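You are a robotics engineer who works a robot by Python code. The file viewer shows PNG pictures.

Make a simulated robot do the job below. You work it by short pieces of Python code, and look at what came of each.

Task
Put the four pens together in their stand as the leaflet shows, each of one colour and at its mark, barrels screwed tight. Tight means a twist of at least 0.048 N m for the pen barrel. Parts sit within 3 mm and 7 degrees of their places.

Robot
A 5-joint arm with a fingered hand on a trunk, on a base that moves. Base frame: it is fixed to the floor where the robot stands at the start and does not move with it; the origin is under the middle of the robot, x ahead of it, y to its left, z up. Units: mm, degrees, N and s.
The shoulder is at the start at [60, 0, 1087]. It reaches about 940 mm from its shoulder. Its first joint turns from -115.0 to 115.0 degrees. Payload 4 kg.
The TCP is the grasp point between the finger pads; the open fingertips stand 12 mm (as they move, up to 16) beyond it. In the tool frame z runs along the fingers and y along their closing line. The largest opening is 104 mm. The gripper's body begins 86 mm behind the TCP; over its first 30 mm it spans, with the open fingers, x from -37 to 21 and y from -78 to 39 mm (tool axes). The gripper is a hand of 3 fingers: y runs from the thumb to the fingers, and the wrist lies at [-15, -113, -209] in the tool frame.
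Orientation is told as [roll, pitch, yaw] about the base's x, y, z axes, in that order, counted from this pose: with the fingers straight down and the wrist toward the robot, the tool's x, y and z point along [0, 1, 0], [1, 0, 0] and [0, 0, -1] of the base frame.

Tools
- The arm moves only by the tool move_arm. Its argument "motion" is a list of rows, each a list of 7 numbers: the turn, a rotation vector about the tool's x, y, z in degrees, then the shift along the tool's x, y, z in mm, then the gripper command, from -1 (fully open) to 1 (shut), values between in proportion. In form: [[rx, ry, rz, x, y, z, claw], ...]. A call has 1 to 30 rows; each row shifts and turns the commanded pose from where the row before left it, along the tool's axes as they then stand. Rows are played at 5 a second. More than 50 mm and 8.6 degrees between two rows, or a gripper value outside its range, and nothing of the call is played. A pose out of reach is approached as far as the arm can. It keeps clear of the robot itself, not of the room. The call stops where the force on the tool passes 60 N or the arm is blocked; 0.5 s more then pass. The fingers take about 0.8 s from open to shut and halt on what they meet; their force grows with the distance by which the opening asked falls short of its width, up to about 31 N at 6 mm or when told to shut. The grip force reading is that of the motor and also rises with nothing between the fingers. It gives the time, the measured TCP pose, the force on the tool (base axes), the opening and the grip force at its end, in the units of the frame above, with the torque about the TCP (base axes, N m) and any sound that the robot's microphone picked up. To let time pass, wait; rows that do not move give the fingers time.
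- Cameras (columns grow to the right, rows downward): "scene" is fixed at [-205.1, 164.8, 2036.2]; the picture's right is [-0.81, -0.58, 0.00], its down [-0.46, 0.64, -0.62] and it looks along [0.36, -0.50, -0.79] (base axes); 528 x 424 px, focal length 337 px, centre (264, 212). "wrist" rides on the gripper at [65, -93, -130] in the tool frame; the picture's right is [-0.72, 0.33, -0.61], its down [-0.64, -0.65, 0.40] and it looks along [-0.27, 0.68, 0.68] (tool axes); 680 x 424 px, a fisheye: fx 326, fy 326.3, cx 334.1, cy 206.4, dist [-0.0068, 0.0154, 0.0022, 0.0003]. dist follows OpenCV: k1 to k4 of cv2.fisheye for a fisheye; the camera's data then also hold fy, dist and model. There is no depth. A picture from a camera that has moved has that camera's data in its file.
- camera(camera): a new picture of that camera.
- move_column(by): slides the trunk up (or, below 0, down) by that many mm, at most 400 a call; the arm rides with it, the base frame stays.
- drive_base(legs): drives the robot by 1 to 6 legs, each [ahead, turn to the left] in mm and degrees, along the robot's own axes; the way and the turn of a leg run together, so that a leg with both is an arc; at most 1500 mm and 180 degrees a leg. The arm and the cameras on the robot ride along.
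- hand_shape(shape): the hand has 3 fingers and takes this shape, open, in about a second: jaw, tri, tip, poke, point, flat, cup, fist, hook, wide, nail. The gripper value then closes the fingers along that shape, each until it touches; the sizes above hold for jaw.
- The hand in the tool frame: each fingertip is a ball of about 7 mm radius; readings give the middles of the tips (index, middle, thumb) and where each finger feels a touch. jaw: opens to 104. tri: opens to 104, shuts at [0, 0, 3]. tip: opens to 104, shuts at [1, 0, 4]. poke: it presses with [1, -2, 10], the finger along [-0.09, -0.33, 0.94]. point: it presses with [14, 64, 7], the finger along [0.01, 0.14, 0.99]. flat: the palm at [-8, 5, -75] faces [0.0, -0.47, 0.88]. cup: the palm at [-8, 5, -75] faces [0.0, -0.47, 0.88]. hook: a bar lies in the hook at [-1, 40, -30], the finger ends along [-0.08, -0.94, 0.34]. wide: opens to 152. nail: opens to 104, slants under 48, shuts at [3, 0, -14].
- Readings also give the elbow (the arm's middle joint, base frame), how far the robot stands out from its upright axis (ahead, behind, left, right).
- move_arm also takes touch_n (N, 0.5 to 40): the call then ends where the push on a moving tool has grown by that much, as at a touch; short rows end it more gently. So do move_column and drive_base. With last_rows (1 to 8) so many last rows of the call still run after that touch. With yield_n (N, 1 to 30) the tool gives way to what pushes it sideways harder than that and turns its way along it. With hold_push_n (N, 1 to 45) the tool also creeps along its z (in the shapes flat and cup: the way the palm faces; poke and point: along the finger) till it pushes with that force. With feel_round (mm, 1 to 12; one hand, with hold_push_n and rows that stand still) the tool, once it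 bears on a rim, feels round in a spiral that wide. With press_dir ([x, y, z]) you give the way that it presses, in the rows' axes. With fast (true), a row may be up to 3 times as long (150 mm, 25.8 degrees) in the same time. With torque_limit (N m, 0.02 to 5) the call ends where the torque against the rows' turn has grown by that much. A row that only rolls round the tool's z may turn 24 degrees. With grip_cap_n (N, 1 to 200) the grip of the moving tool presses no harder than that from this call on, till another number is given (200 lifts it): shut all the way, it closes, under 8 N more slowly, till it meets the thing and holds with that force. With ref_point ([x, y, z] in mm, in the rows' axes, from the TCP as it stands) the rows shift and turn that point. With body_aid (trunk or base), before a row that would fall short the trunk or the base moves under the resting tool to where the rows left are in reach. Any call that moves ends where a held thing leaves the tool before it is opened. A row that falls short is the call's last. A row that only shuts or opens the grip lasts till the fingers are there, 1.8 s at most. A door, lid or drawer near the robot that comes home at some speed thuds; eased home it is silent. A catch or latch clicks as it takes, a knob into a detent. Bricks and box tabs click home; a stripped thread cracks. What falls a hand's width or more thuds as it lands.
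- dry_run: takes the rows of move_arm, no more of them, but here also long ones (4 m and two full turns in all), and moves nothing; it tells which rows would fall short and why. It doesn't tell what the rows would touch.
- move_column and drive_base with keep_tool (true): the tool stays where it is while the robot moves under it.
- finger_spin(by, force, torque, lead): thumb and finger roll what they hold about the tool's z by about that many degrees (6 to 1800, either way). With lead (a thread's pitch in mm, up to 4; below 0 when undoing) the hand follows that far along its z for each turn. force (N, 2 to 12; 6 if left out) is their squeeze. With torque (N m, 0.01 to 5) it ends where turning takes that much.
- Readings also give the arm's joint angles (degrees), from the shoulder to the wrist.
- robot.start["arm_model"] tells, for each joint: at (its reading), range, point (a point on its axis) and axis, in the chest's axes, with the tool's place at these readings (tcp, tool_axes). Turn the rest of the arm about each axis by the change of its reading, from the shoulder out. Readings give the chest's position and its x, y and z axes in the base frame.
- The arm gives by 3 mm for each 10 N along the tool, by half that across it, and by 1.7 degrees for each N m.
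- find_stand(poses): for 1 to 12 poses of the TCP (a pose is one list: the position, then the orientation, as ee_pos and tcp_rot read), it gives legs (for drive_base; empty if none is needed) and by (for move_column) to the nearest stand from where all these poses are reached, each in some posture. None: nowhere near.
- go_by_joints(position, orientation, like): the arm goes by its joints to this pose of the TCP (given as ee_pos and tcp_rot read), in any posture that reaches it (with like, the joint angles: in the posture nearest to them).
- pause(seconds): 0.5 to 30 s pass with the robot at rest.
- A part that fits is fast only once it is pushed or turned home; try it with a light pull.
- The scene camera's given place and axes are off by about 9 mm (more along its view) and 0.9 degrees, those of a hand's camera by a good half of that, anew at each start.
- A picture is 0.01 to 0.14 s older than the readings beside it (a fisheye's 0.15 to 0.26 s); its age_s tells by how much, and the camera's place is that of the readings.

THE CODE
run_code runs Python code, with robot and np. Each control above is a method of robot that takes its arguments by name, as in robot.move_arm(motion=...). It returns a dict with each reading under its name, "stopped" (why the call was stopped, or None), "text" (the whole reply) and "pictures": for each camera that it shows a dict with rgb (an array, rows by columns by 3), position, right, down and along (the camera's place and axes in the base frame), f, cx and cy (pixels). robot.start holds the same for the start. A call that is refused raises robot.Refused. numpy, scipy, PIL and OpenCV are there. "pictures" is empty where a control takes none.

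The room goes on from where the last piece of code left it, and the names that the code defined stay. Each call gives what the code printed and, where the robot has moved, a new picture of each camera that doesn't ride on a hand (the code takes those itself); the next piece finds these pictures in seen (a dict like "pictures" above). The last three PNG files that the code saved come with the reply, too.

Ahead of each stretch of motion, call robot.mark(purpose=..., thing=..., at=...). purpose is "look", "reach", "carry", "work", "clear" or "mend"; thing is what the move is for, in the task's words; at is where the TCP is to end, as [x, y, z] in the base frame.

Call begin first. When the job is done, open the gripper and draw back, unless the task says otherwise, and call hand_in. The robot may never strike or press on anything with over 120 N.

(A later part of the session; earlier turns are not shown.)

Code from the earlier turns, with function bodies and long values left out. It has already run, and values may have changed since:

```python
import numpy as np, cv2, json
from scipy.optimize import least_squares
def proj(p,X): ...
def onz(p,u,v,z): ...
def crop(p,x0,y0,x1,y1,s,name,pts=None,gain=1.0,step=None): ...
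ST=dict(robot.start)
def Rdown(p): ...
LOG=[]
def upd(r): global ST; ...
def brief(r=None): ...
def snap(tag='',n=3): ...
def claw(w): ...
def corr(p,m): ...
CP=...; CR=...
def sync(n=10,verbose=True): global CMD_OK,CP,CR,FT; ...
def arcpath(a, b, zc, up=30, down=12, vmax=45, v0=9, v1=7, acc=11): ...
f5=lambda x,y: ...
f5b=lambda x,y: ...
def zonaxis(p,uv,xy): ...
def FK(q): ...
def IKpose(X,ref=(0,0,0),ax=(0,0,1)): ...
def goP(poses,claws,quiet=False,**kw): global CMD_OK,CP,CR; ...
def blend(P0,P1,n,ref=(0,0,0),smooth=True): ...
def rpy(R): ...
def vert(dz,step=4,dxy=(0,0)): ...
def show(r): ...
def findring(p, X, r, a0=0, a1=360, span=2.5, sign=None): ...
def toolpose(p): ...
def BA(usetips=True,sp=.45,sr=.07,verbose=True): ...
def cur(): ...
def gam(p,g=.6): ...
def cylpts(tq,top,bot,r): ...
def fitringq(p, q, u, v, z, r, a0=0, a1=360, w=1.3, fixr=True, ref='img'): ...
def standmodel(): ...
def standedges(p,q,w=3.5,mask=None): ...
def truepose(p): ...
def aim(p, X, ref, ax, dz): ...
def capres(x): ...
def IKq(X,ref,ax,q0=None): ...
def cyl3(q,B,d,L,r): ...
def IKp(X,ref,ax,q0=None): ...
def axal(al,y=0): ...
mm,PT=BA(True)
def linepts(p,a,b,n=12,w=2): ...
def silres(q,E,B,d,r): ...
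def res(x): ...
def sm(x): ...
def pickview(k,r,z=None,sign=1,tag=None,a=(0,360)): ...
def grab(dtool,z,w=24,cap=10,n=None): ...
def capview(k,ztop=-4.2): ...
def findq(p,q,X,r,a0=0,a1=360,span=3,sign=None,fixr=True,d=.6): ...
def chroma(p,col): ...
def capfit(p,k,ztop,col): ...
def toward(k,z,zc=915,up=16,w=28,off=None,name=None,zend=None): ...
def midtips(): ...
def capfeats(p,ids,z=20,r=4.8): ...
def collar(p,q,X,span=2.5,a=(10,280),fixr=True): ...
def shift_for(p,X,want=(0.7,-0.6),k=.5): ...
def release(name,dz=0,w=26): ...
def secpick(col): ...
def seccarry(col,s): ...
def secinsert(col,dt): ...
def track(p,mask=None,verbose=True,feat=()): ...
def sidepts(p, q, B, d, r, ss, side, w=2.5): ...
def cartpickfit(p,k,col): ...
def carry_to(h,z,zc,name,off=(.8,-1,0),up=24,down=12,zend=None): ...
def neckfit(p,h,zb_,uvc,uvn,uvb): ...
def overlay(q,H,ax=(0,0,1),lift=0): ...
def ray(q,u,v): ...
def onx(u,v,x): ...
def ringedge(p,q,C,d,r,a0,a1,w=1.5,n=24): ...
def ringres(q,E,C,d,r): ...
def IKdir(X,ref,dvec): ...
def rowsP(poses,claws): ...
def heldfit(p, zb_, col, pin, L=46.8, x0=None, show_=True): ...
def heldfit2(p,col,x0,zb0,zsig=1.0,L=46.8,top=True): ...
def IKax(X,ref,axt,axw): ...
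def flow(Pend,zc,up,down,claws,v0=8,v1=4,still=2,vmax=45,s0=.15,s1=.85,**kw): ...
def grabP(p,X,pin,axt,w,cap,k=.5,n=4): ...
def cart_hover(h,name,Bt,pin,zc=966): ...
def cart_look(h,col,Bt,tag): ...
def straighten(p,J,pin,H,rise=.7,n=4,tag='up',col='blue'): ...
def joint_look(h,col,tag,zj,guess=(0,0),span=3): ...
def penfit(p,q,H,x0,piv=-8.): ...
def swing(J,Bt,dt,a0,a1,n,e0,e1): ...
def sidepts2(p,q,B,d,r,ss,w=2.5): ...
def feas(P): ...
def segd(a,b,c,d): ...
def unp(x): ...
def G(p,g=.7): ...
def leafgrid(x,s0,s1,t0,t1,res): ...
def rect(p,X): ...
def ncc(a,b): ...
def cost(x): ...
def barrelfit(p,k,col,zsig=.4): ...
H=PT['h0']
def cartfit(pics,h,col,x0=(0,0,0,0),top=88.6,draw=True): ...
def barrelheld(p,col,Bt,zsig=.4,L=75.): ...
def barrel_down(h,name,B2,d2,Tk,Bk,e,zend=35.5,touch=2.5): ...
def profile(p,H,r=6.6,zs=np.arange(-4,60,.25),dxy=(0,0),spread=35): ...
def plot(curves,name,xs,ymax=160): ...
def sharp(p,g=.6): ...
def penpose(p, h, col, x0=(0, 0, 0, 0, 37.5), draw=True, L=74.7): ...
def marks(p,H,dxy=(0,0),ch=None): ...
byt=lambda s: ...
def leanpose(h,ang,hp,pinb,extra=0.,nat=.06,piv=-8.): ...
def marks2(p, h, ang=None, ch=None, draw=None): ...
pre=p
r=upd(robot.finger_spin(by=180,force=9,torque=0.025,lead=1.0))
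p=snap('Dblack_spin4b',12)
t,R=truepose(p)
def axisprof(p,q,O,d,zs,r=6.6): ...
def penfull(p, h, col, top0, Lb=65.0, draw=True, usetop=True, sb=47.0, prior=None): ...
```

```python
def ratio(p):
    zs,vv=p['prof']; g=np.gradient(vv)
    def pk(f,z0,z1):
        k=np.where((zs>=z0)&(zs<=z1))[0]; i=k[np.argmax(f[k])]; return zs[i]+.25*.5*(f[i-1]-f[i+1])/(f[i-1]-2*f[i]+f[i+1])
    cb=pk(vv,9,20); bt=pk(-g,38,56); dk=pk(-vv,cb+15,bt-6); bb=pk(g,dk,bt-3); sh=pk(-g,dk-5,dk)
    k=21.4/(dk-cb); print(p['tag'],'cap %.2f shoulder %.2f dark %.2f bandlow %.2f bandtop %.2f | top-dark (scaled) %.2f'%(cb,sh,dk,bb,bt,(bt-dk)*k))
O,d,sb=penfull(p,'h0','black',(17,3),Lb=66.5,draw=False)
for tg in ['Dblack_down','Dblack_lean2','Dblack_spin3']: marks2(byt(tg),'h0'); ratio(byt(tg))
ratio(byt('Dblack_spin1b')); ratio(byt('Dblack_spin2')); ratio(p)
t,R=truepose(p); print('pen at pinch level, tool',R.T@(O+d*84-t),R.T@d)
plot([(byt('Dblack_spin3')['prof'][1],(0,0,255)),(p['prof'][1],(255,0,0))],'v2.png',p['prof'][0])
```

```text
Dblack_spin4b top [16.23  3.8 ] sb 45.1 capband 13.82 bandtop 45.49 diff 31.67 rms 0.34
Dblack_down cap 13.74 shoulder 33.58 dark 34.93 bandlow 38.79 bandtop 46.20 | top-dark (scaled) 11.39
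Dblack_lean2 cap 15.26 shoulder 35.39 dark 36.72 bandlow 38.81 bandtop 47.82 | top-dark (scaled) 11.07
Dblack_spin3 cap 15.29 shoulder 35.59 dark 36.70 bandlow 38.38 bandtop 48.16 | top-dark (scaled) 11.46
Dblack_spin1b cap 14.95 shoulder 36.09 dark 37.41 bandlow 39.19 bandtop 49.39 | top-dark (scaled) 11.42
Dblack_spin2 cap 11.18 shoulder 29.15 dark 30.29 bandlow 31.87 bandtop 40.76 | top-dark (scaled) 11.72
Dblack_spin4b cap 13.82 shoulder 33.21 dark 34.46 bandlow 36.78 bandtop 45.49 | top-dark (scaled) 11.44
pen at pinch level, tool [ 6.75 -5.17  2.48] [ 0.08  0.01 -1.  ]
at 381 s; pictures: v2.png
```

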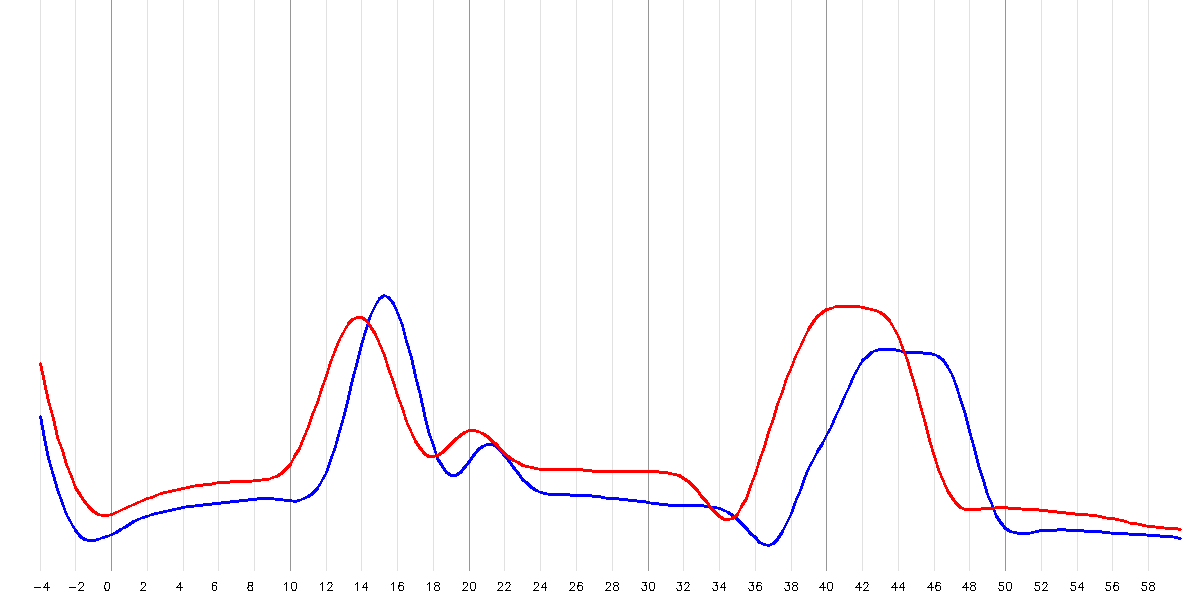

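```python
sync(verbose=False); e=CP-t; print(e)
NAT=np.array([0,.06,-1.]); NAT/=np.linalg.norm(NAT); PINB=np.array([.5,-.8,3.3])
Pg=IKax(O+d*84+.5*e*[1,1,0],PINB,NAT,d); print(Pg[0]-CP,rpy(Pg[1]))
robot.mark(purpose='mend',thing='black barrel',at=[float(v) for v in Pg[0]])
ps=[(CP,CR)]+blend((CP,CR),Pg,3)
r=goP(ps+[Pg]*2,claw(26)); show(r)
p=snap('Dblack_re',10); track(p); t,R=truepose(p)
O,d,sb=penfull(p,'h0','black',(16,3.8),Lb=66.5); ratio(p); print('pen at pinch level, tool',R.T@(O+d*84-t),R.T@d,'cmd-true',CP-t)
```

```text
[ 0.29 -0.15  0.23]
[-2.    7.74  1.11] [ -3.58   3.59 -13.81]
t 382.1 pos [670.0, -197.8, 914.4] rot [-3.5, 3.5, -13.8] F [0.1, -0.4, 0.1] T [-0.02, -0.03, 0.01] w 26.9 ff 0.0 stop None
    mean force: [-0.17, 0.03, 0.09] | fingertips: [[0.6, 20.0, 3.8], [-7.7, -3.5, -47.6], [0.2, -21.1, 3.3]]
track dp [ 0.72  0.13 -0.08  0.   -0.01 -0.02] {'back': 25, 'front': 38, 'left': 23}
Dblack_re top [10.16 10.17] sb 51.87 capband 13.00 bandtop 44.21 diff 31.20 rms 0.97
Dblack_re cap 13.00 shoulder 32.08 dark 33.35 bandlow 35.25 bandtop 44.21 | top-dark (scaled) 11.42
pen at pinch level, tool [ 4.13 -6.71  2.53] [ 0.04  0.   -1.  ] cmd-true [-0.06  0.04  0.7 ]
at 382 s; pictures: scene, v.png
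```

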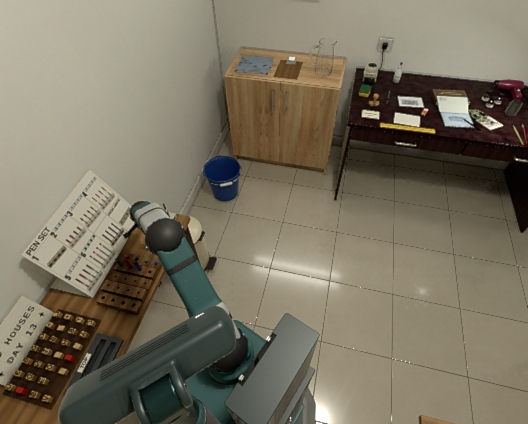

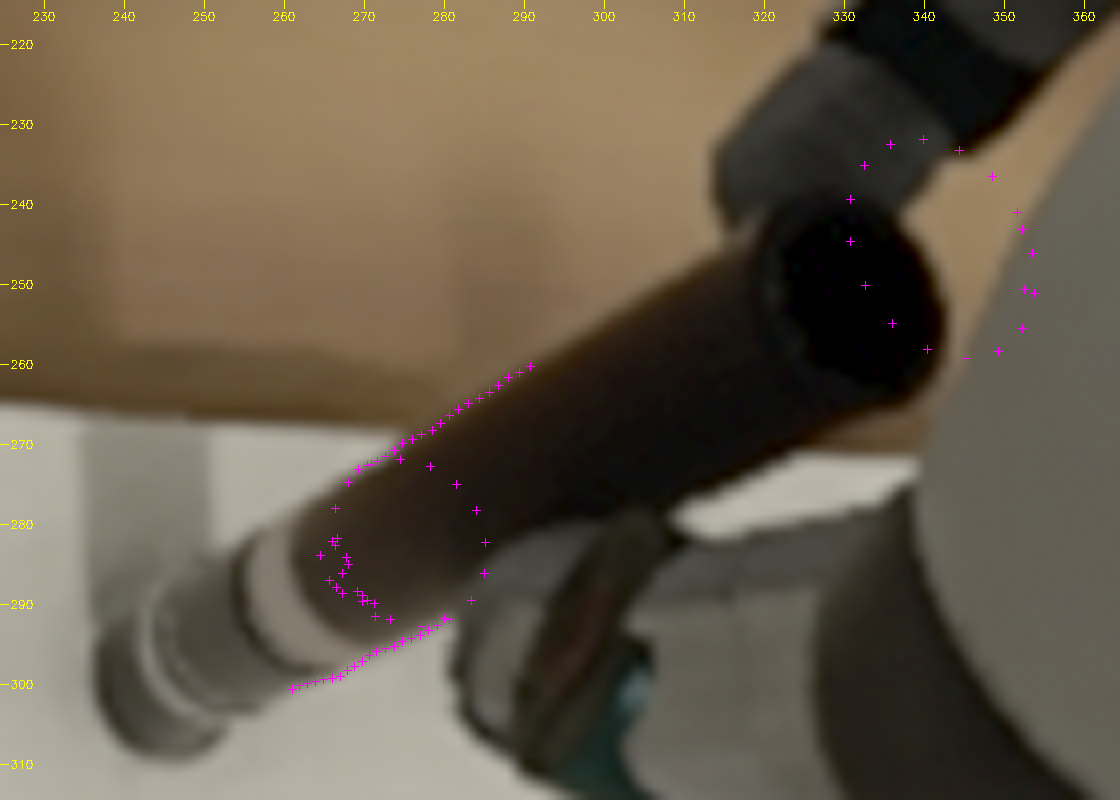

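```python
def pentop(p,h,uv,stop=112.3,r=6.45,a=(250,440),col='black'):
    H=PT[h]; q=corr(p,mm); z=stop; pc=p if col=='black' else chroma(p,col)
    for it in range(3):
        T=onz(q,*uv,H[2]+z); O=H+[0,0,-8]; d=(T-O)/np.linalg.norm(T-O); z=(stop+8)*d[2]-8+3*np.hypot(*d[:2])
    for it in range(3):
        E=ringedge(pc,q,T,d,r,*a,w=2.5); f=least_squares(lambda x:ringres(q,E,np.r_[x,T[2]],d,r),T[:2],loss='cauchy',f_scale=.2); T=np.r_[f.x,T[2]]; d=(T-O)/np.linalg.norm(T-O)
    O=O+8*d; t,R=truepose(p); print('top',T-H,'lean %.1f'%np.degrees(np.arccos(d[2])),'at 84 in tool',R.T@(O+84*d-t),R.T@d)
    crop(gam(p,.6),225,215,365,315,8,'v.png',pts=np.vstack([E,cyl3(q,O+47*d,d,stop-47,6.55),cyl3(q,O+15*d,d,0,7)]))
    return O,d
O,d=pentop(p,'h0',(331,251.5),a=(290,440))
```

```text
top [  8.19  11.42 111.78] lean 6.7 at 84 in tool [ 4.72 -8.4   2.63] [ 0.05 -0.02 -1.  ]
at 382 s; pictures: v.png
```

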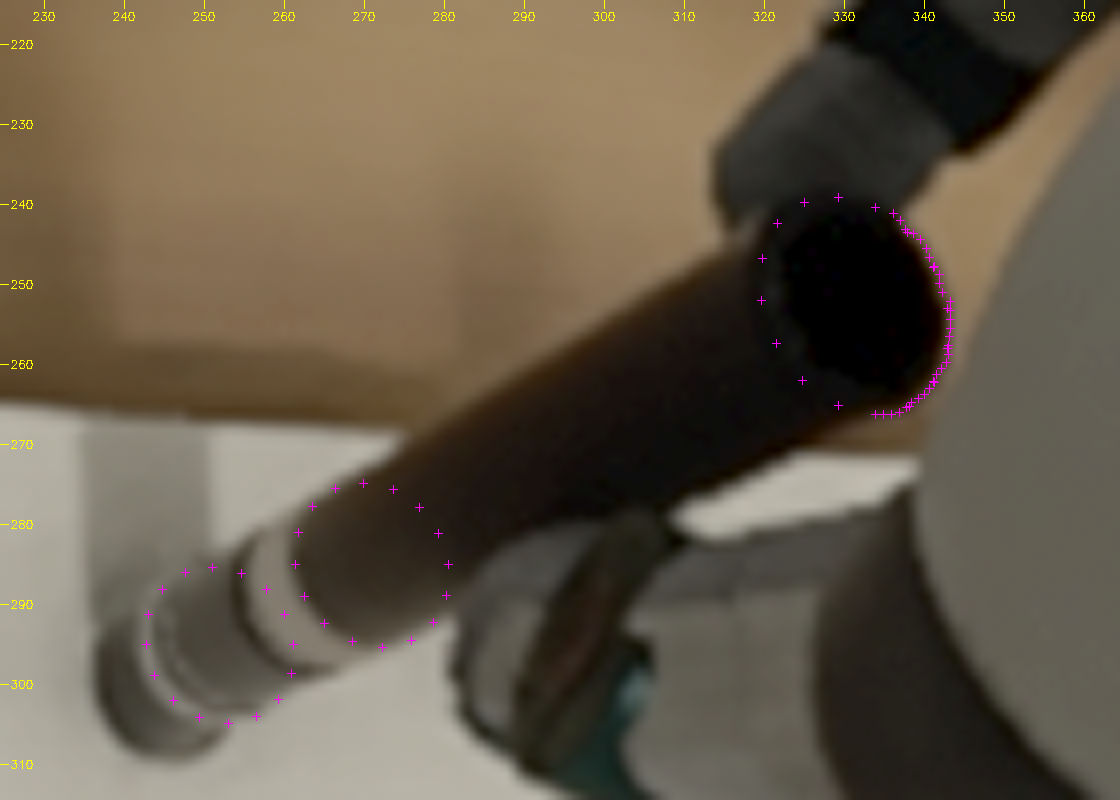

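```python
p=snap('now'); 
from PIL import Image
Image.fromarray(gam(p,.7)['rgb'] if isinstance(gam(p,.7),dict) else gam(p,.7)).resize((1360,848),Image.LANCZOS).save('w.png')
print(O,d,PINB,H)
```

```text
[ 657.6  -199.41  828.8 ] [0.07 0.09 0.99] [ 0.5 -0.8  3.3] [ 657.06 -200.17  828.85]
at 382 s; pictures: w.png
```

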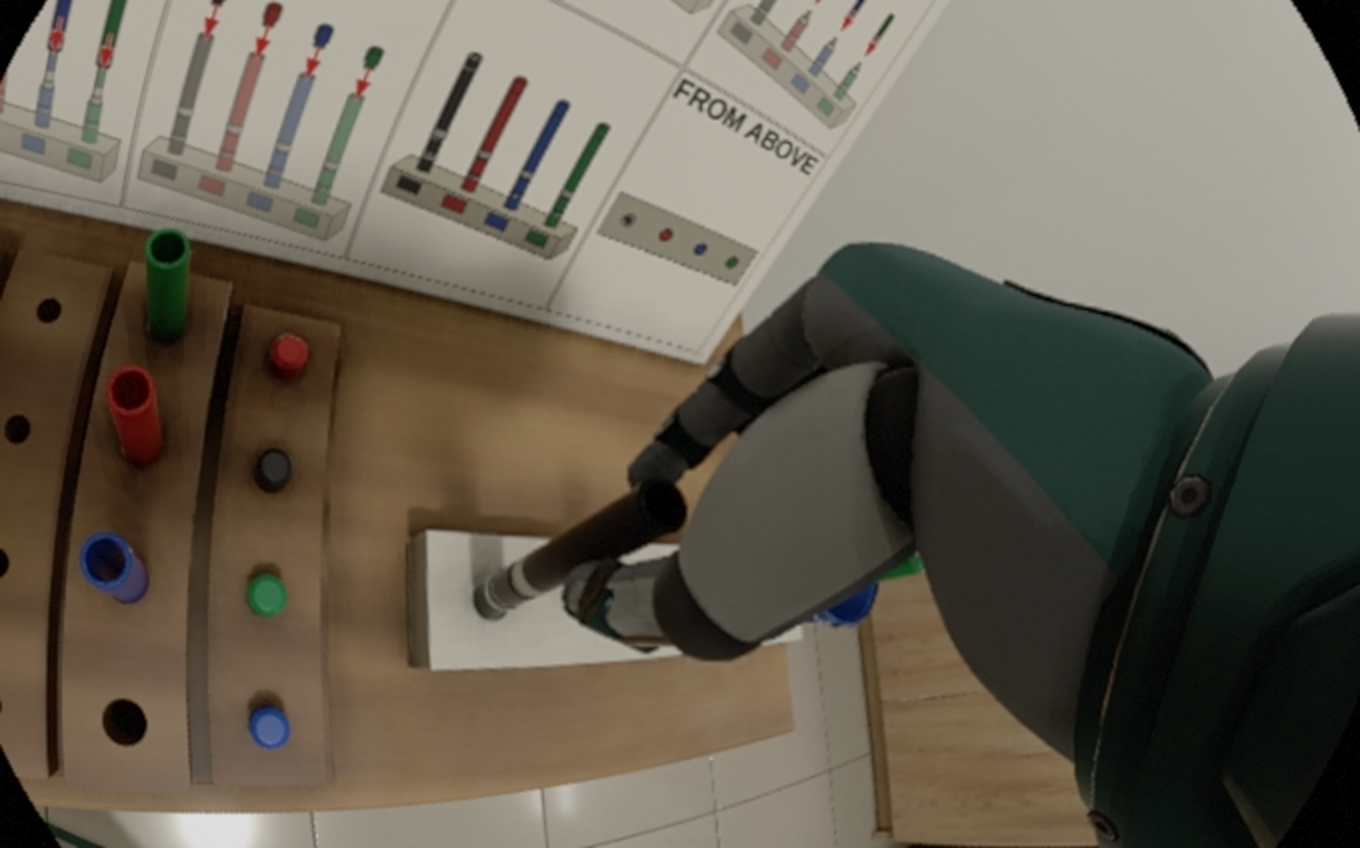

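```python
NAT=np.array([0,.06,-1.]); NAT/=np.linalg.norm(NAT)
print(np.round(d,4), CP, rpy(CR))
Pg=IKax(O+84*d,PINB,NAT,d); print(Pg[0],rpy(Pg[1]))
robot.mark(purpose='mend',thing='black pen barrel',at=[float(v) for v in Pg[0]])
ps=blend((CP,CR),Pg,4,ref=PINB)
r=goP(ps+[Pg]*2,claw(27)); show(r)
p=snap('regrip',4); q=corr(p,mm); uv=proj(q,O+112*d); print(uv)
O,d=pentop(p,'h0',uv)
```

```text
[0.07 0.09 0.99] [ 670.46 -197.88  915.33] [ -3.58   3.59 -13.81]
[ 664.03 -191.75  915.57] [ -6.07  -0.61 -10.58]
t 383.4 pos [665.2, -191.9, 915.8] rot [-6.0, -0.7, -10.5] F [0.3, 0.1, -0.5] T [0.01, 0.01, 0.0] w 26.6 ff 0.1 stop None
    mean force: [0.06, -0.34, 0.2] | fingertips: [[0.6, 20.0, 3.8], [-7.7, -3.5, -47.6], [0.2, -21.1, 3.3]]
[344.54 246.32]
top [  6.74  14.06 111.82] lean 7.4 at 84 in tool [ 2.14 -2.91  3.72] [ 0.02  0.05 -1.  ]
at 383 s; pictures: scene, v.png
```

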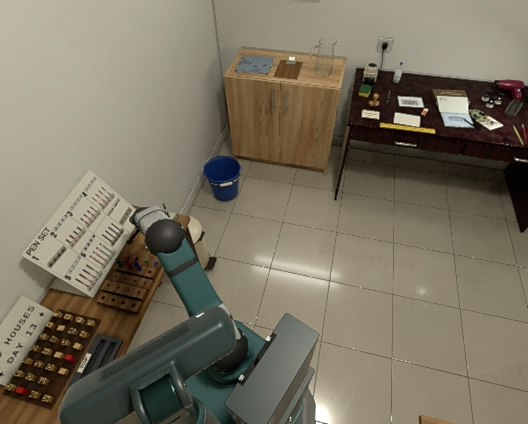

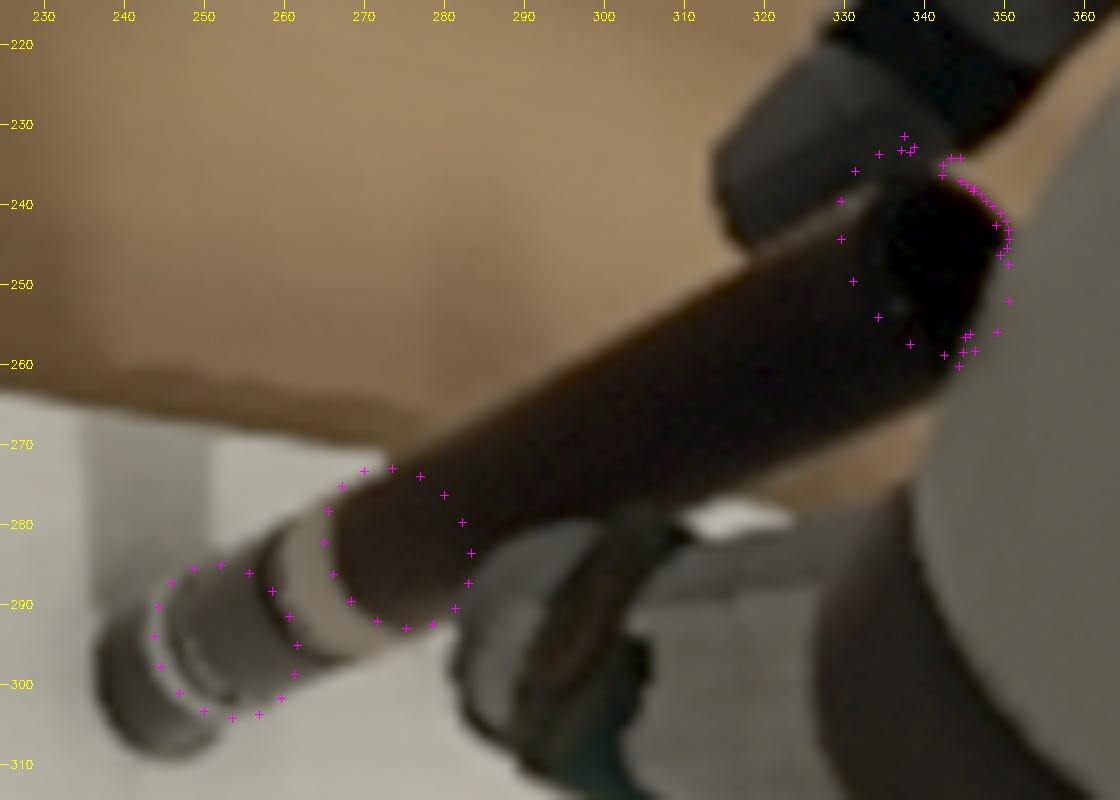

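```python
O2,d2,sb=penfull(p,'h0','black',(7.5,12.5),usetop=False)
t,R=truepose(p); print(R.T@(O2+84*d2-t),R.T@d2, 'cmd-true',CP-t)
# top edge only over the free arc
O3,d3=pentop(p,'h0',(341.5,247),a=(280,350))
```

```text
regrip top [12.66  7.4 ] sb 40.79 capband 11.26 bandtop 40.89 diff 29.64 rms 0.59
[-2.    2.45  4.07] [-0.03  0.1  -0.99] cmd-true [-0.65 -0.05 -0.47]
top [  6.38  12.66 111.74] lean 6.8 at 84 in tool [ 1.06 -2.98  3.7 ] [ 0.01  0.05 -1.  ]
at 383 s; pictures: v.png
```

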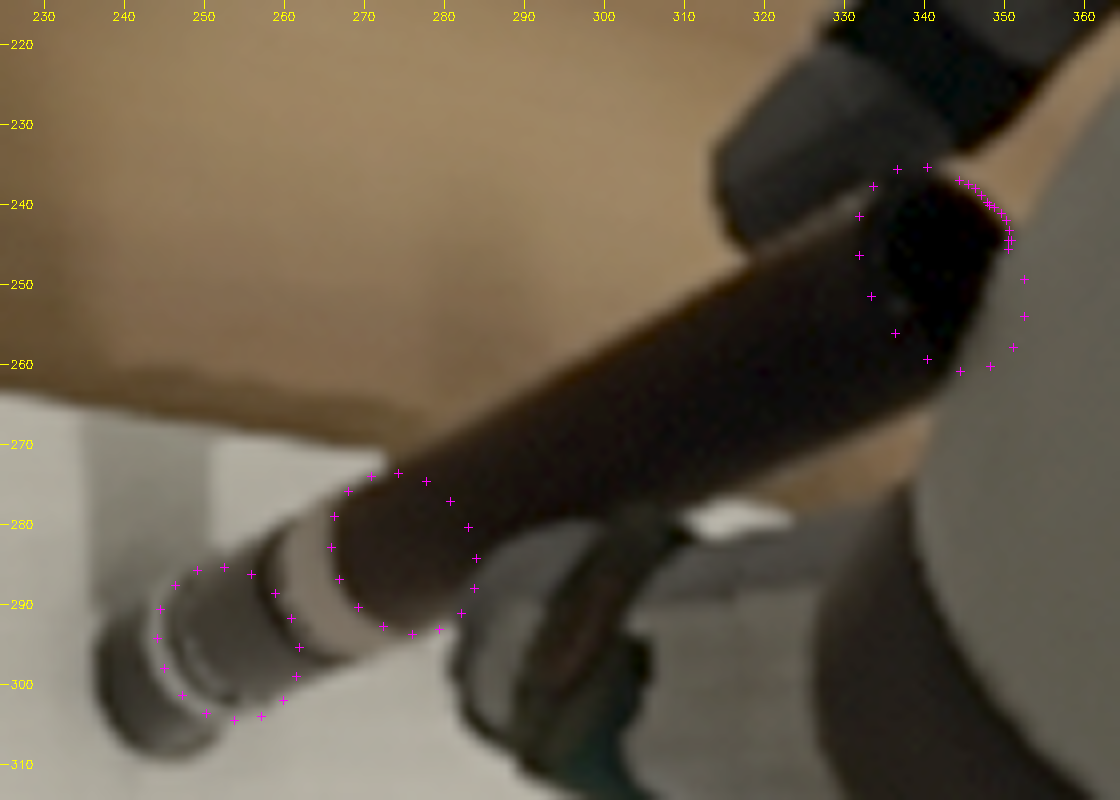

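```python
O,d=O3,d3
robot.mark(purpose='mend',thing='black pen barrel',at=[float(H[0]),float(H[1]),916.])
r=goP([(CP,CR)],1,grip_cap_n=10); show(r)
ft=np.array(ST['fingertips'],float); print('mid',(ft[0]+ft[2])/2)
Pu=IKax(H+[0,0,84.0],PINB,NAT,np.array([0,0,1.])); print(Pu[0],rpy(Pu[1]))
ps=blend((CP,CR),Pu,5,ref=PINB)
r=goP(ps+[Pu]*2,1); show(r)
p=snap('upr',4); q=corr(p,mm); uv=proj(q,H+[0,0,112]); print(uv)
O,d=pentop(p,'h0',uv,a=(280,360))
```

```text
t 384.9 pos [665.2, -192.0, 915.6] rot [-6.0, -0.7, -10.5] F [-0.3, 0.8, -0.9] T [0.01, 0.02, 0.04] w 7.5 ff 7.7 stop None
    mean force: [0.0, 0.0, 0.33] | fingertips: [[1.0, 8.2, 4.0], [-8.4, -4.4, -47.8], [-0.3, -14.9, 3.0]] | touch: [[2.1, 3.3, 4.6], -, [1.0, -9.7, 3.8]]
mid [ 0.35 -3.35  3.5 ]
[ 657.45 -200.85  916.19] [  0.    -3.43 -20.  ]
t 386.6 pos [657.6, -200.9, 916.2] rot [-0.1, -3.2, -19.9] F [0.4, 0.1, -0.3] T [0.0, -0.02, 0.0] w 7.7 ff 4.7 stop None
    mean force: [-0.08, -0.15, 0.04] | fingertips: [[1.0, 8.2, 4.0], [-7.9, -3.2, -57.8], [-0.3, -14.9, 3.0]] | touch: [[2.3, 2.5, 4.1], -, [2.0, -9.9, 3.0]]
[344.46 245.37]
top [ -0.32   2.3  112.31] lean 1.1 at 84 in tool [ 2.44 -2.    3.4 ] [ 0.02  0.05 -1.  ]
at 387 s; pictures: scene, v.png
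```

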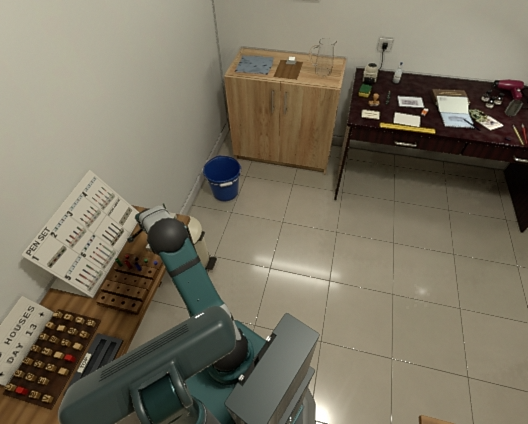

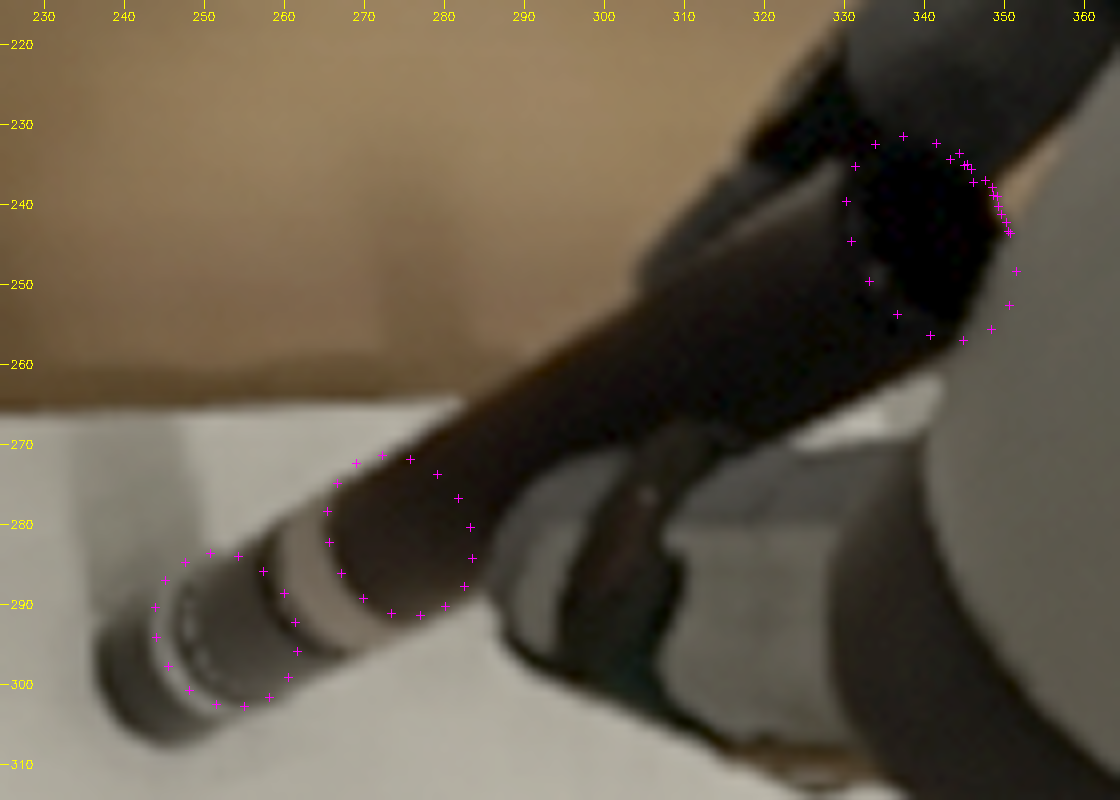

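```python
robot.mark(purpose='reach',thing='black pen (press home in the stand)',at=[float(H[0]),float(H[1]),956.])
P0=(CP.copy(),CR.copy())
Pt=IKax(H+[0,0.5,123.5],np.array([.5,-.4,3.5]),NAT,np.array([0,0,1.]))
ps=[P0,P0]+[(P0[0]+(Pt[0]-P0[0])*s,Pt[1]) for s in (.1,.3,.6,.85,1)]+[Pt]*3
r=goP(ps,[claw(22)]*8+[claw(8),claw(8)]); show(r)
p=snap('over',4); q=corr(p,mm); uv=proj(q,H+[0,0,112]); print(uv)
Image.fromarray(gam(p,.7)['rgb']).crop((200,170,420,340)).resize((1100,850),Image.LANCZOS).save('w.png')
```

```text
t 390.8 pos [656.9, -201.2, 954.8] rot [-0.1, -3.2, -19.9] F [-0.4, -0.5, 0.7] T [0.03, 0.01, 0.01] w 9.7 ff 0.1 stop None
    mean force: [0.15, 0.02, -0.19] | fingertips: [[2.0, 11.4, 4.1], [-8.6, -4.2, -47.1], [0.4, -12.1, 3.4]]
[300.63 268.56]
Traceback (most recent call last):
  File "code209", line 7, in <module>
    Image.fromarray(gam(p,.7)['rgb']).crop((200,170,420,340)).resize((1100,850),Image.LANCZOS).save('w.png')
                    ~~~~~~~~~^^^^^^^
IndexError: only integers, slices (`:`), ellipsis (`...`), numpy.newaxis (`None`) and integer or boolean arrays are valid indices
at 391 s; pictures: scene
```

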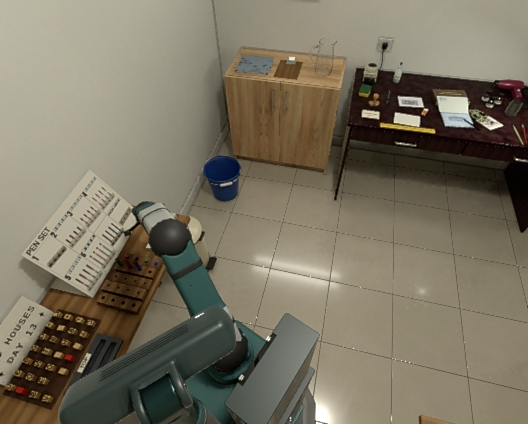

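```python
Image.fromarray(gam(p,.7)).crop((200,190,400,350)).resize((1100,880),Image.LANCZOS).save('w.png')
O,d=pentop(p,'h0',(300.6,268.5),a=(250,400))
```

```text
top [ -0.51  -0.52 112.31] lean 0.3 at 84 in tool [-0.03 -2.51 42.25] [-0.01  0.05 -1.  ]
at 391 s; pictures: w.png, v.png
```

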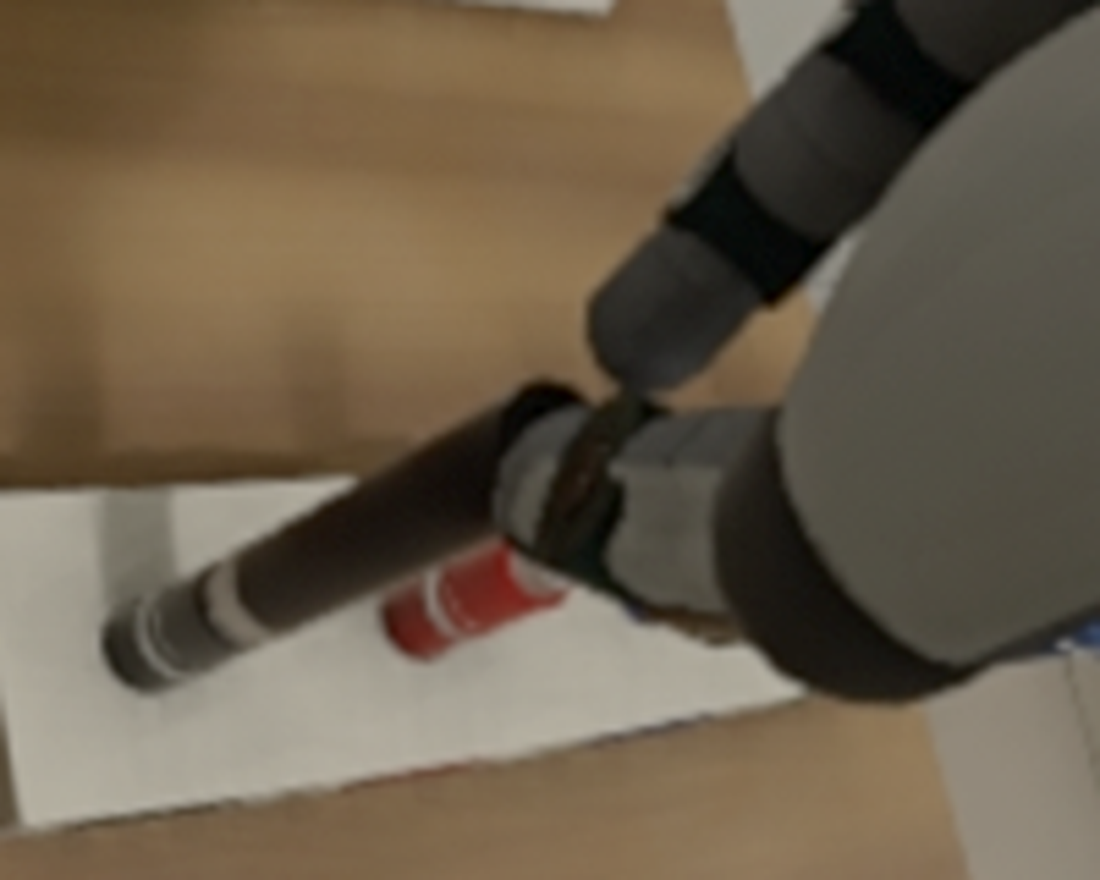

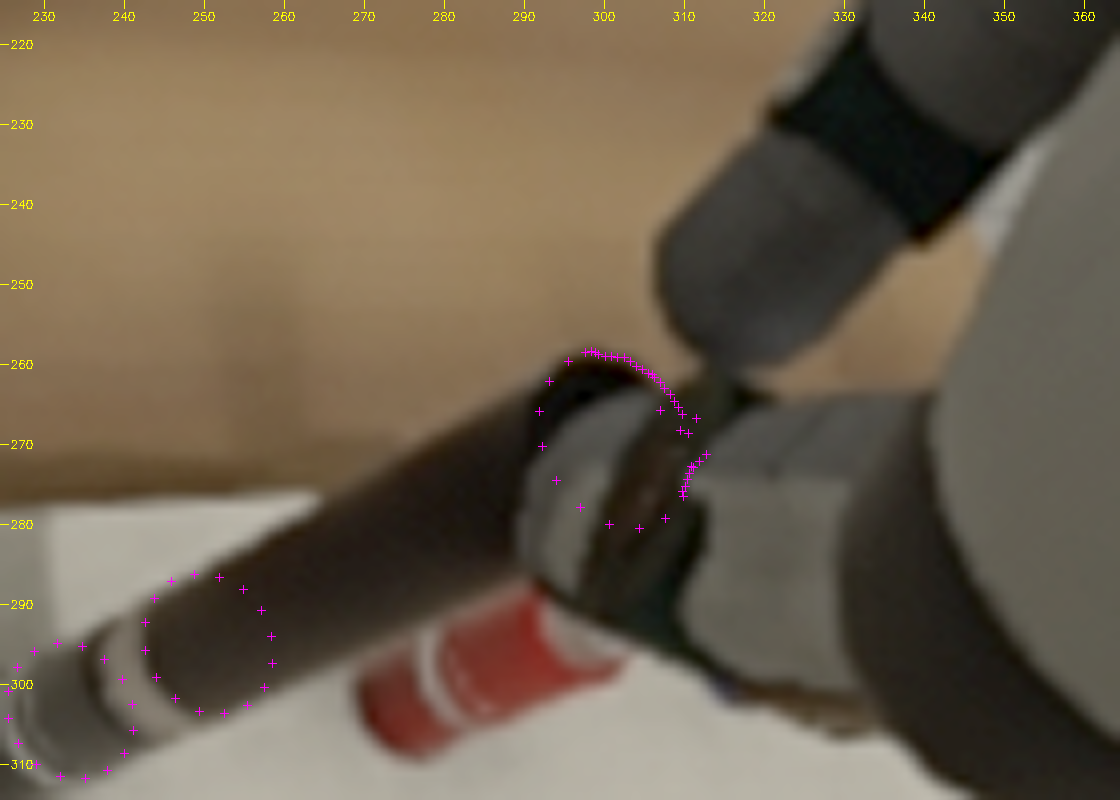

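```python
robot.mark(purpose='work',thing='black pen (press home in the stand)',at=[float(H[0]),float(H[1]),946.])
r=goP([(CP,CR)],1,grip_cap_n=12); show(r)
ft=np.array(ST['fingertips'],float); t,R=truepose(p); print(R.T@(O+112.3*d-t))
r=goP(vert(-12,1.5),1,touch_n=12); show(r)
p=snap('press',3)
Image.fromarray(gam(p,.7)).crop((200,190,400,350)).resize((1100,880),Image.LANCZOS).save('w.png')
```

```text
t 391.7 pos [656.9, -201.2, 954.8] rot [-0.1, -3.2, -19.9] F [-0.6, -1.1, 0.2] T [0.0, 0.05, -0.07] w 0.0 ff 11.9 stop None
    mean force: [-0.19, 0.21, 0.24] | fingertips: [[4.3, 3.7, 4.0], [-8.8, -4.3, -50.0], [-0.6, -4.0, 2.6]]
[-0.23 -0.99 13.99]
t 394.0 pos [658.1, -200.4, 949.5] rot [0.1, -3.8, -20.0] F [-0.1, 0.5, 2.3] T [0.01, 0.01, 0.0] w 0.0 ff 11.9 stop stopped in row 8: the force on the tool changed by as much as was asked; the commanded pose now lies on the row's line, as far along as the tool got
    fingertips: [[1.0, 5.1, 4.3], [-8.1, -2.6, -55.1], [-2.5, -4.2, 2.5]] | stopped in row 8: the force on the tool changed by as much as was asked; the commanded pose now lies on the row's line, as far along as the tool got
at 394 s; pictures: scene, w.png
```

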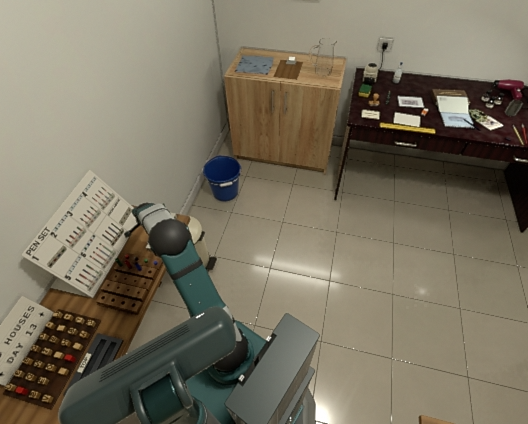

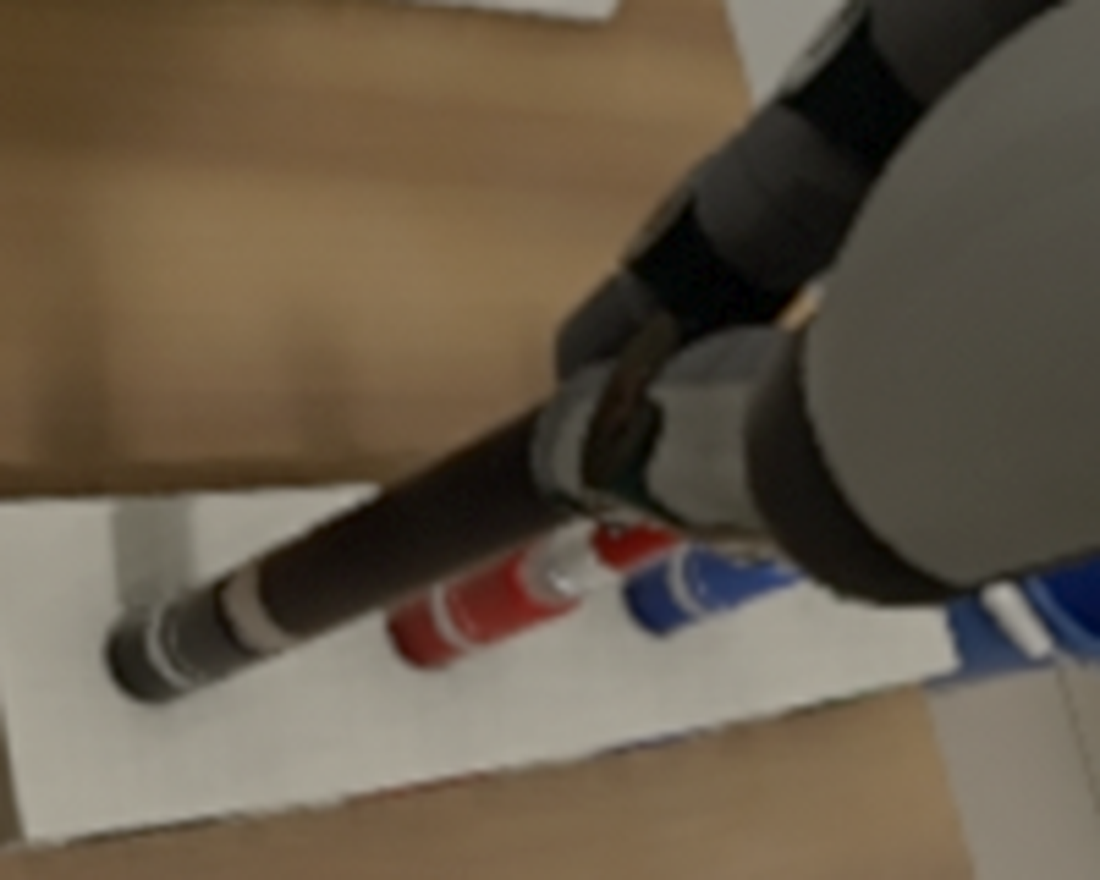

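```python
sync()
for k,dz in enumerate((-6,-3,-2.5,-2.5)):
    ps=vert(dz,1.5); r=goP(ps+[ps[-1]],1); show(r)
    ft=np.array(ST['fingertips'],float); m=(ft[0]+ft[2])/2
    if r.get('heard') or r['stopped'] or abs(m[0]+.7)>3 or abs(m[1])>3.5 or r['contact_force'][2]>24: break
p=snap('press',3)
Image.fromarray(gam(p,.7)).crop((200,190,400,350)).resize((1100,880),Image.LANCZOS).save('w.png')
```

```text
cmd [ 657.17 -200.32  950.48] [ -0.02  -3.44 -19.92] tips [  0.93   4.91   3.95  -9.07  -3.08 -56.    -2.11  -3.86   3.04] rms 0.27
t 395.1 pos [658.0, -200.3, 947.2] rot [-0.1, -4.0, -19.8] F [-0.2, 0.0, 8.4] T [-0.06, -0.02, 0.0] w 0.0 ff 11.9 stop None
    fingertips: [[2.9, -2.3, 1.9], [-8.6, -1.5, -58.9], [-7.1, 3.2, -1.3]]
t 395.9 pos [657.9, -200.7, 946.8] rot [-0.1, -4.1, -19.8] F [-1.2, -0.1, 9.7] T [-0.08, -0.04, 0.01] w 0.0 ff 11.8 stop None
    fingertips: [[2.9, -2.3, 1.9], [-8.6, -1.5, -58.9], [-7.1, 3.2, -1.3]] | touch: [-, -, [-3.4, 2.5, 0.4]]
t 396.7 pos [656.9, -201.5, 945.5] rot [-0.1, -4.4, -19.9] F [-0.2, -1.2, 14.1] T [-0.15, -0.05, -0.04] w 0.0 ff 12.1 stop None
    fingertips: [[2.9, -2.3, 1.9], [-8.6, -1.5, -58.9], [-6.7, 4.4, -0.2]] | touch: [-, -, [-4.0, 3.8, 1.0]]
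t 397.7 pos [658.1, -200.8, 936.5] rot [-0.2, -3.4, -19.9] F [-0.5, -0.3, 0.4] T [0.04, 0.01, -0.01] w 0.0 ff 11.7 stop None
    fingertips: [[4.2, -3.0, 0.7], [-8.6, -1.5, -58.9], [-6.8, 3.9, -0.3]]
at 398 s; pictures: scene, w.png
```

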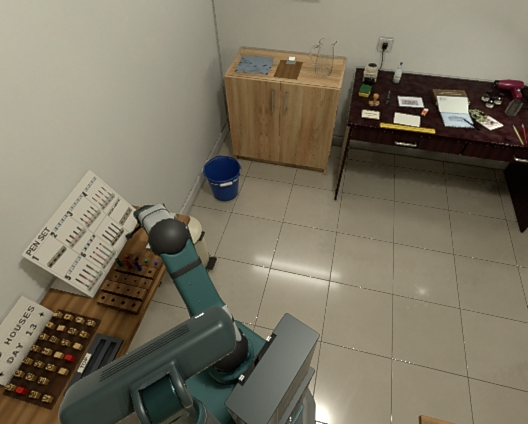

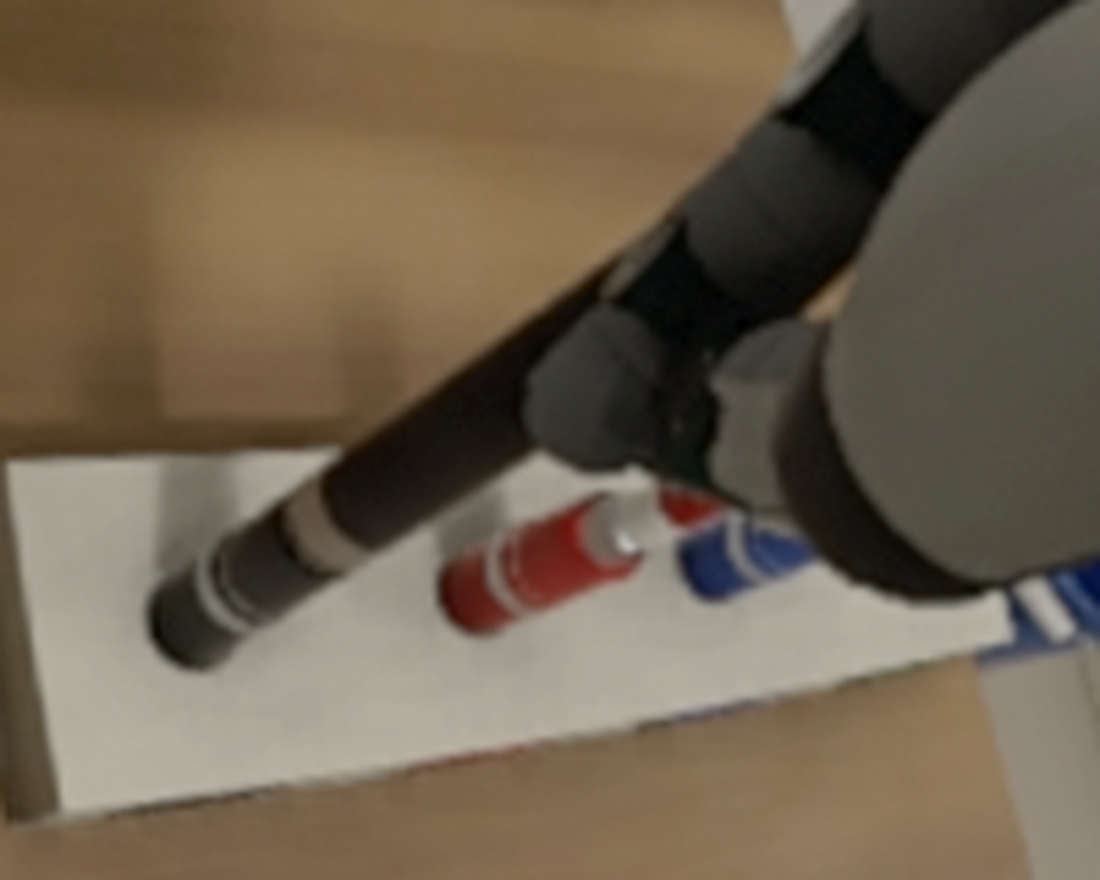

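```python
robot.mark(purpose='mend',thing='black pen barrel',at=[float(CP[0]+8),float(CP[1]-3),957.])
ey=Rdown(H)[:,1]
P0=(CP.copy(),CR.copy())
ps=[(P0[0]+np.array([0,0,z])+ey*y,CR) for z,y in ((4,-.5),(10,-.5),(16,0),(20,4),(21,9))]
r=goP(ps+[ps[-1]]*2,[1,1,1,claw(20),claw(30),claw(30),claw(30)]); show(r)
p=snap('over',4)
crop(gam(p,.6),225,215,365,315,8,'v.png')
```

```text
t 399.3 pos [666.2, -204.0, 958.3] rot [-0.2, -3.3, -19.9] F [-0.6, -0.1, -0.8] T [0.02, -0.01, -0.02] w 30.6 ff 0.0 stop None
    mean force: [0.15, -0.03, 0.36] | fingertips: [[0.4, 21.2, 3.3], [-9.8, -3.0, -46.5], [-1.4, -22.7, 3.1]]
at 399 s; pictures: scene, v.png
```

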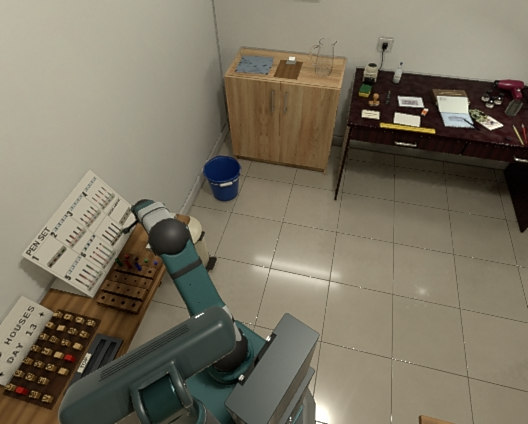

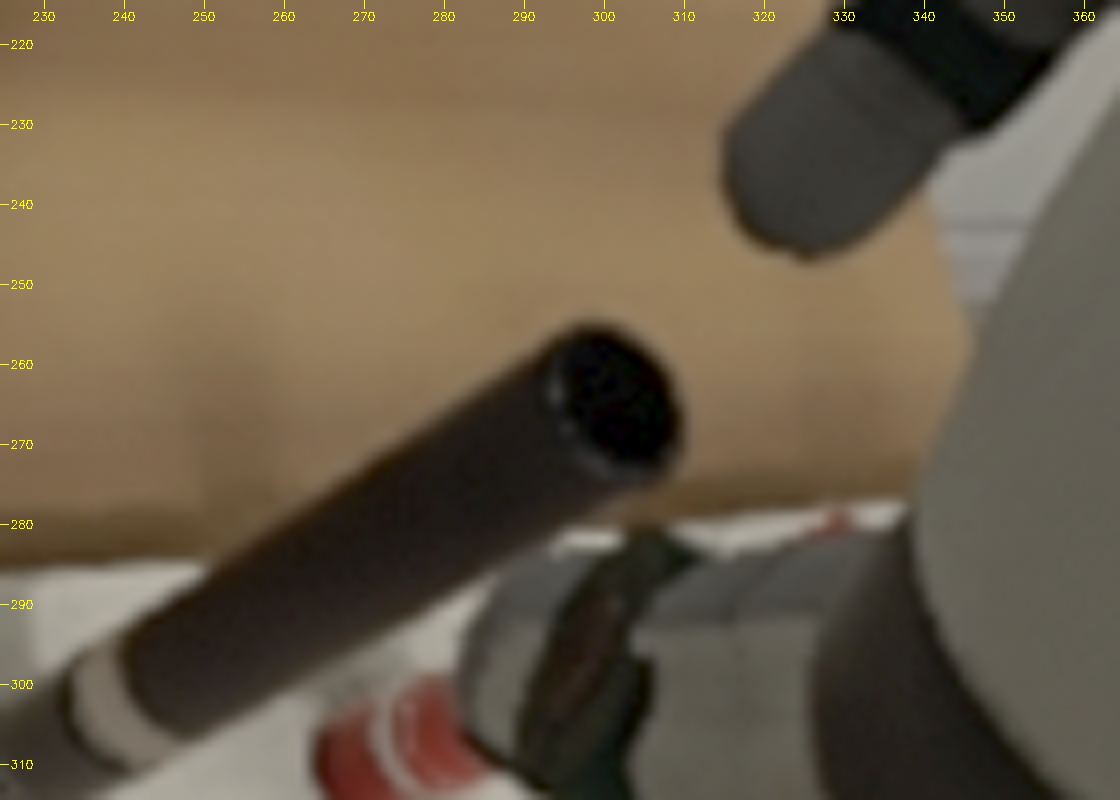

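```python
O,d=pentop(p,'h0',(301.3,264.5),a=(230,440))
def cock(h,al,ph,hp,pinb,nat=None,piv=-8.,dz=0.):
    # pen leaning by al toward azimuth ph (0 = away from the robot, + = to the left), pinch hp above the stand
    H=PT[h]; ey=Rdown(H)[:,1]; ex=np.cross([0,0,1.],ey); a=np.radians(al); f=np.radians(ph)
    d=np.sin(a)*(np.cos(f)*ey+np.sin(f)*ex)+np.array([0,0,np.cos(a)])
    X=H+[0,0,piv]+d*(hp-piv)+[0,0,dz]
    return IKax(X,pinb,NAT if nat is None else nat,d)
for ph in range(180,-181,-30):
    P=cock('h0',10.5,ph,84,PINB); print(ph,P[0],rpy(P[1]))
```

```text
top [ 13.08  -5.92 111.81] lean 6.8 at 84 in tool [-0.09 -1.09 45.86] [-0.01  0.18 -0.98]
180 [ 641.1  -194.94  914.71] [  0.03 -13.93 -20.04]
150 [ 646.33 -187.5   914.74] [ -6.45 -11.77 -11.88]
120 [ 654.53 -183.63  914.72] [-10.09  -6.48  -6.23]
90 [ 663.52 -184.37  914.66] [-10.14  -0.67  -4.49]
60 [ 670.88 -189.54  914.59] [-7.67  3.74 -6.85]
30 [ 674.63 -197.73  914.53] [ -4.03   6.26 -12.51]
0 [ 673.78 -206.75  914.49] [ -0.02   7.07 -19.96]
-30 [ 668.55 -214.17  914.46] [  4.     6.28 -27.4 ]
-60 [ 660.34 -218.01  914.45] [  7.65   3.76 -33.04]
-90 [ 651.36 -217.25  914.48] [ 10.13  -0.65 -35.39]
-120 [ 644.01 -212.11  914.54] [ 10.1   -6.44 -33.7 ]
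-150 [ 640.25 -203.95  914.63] [  6.49 -11.73 -28.15]
-180 [ 641.1  -194.94  914.71] [  0.03 -13.93 -20.04]
at 399 s; pictures: v.png
```

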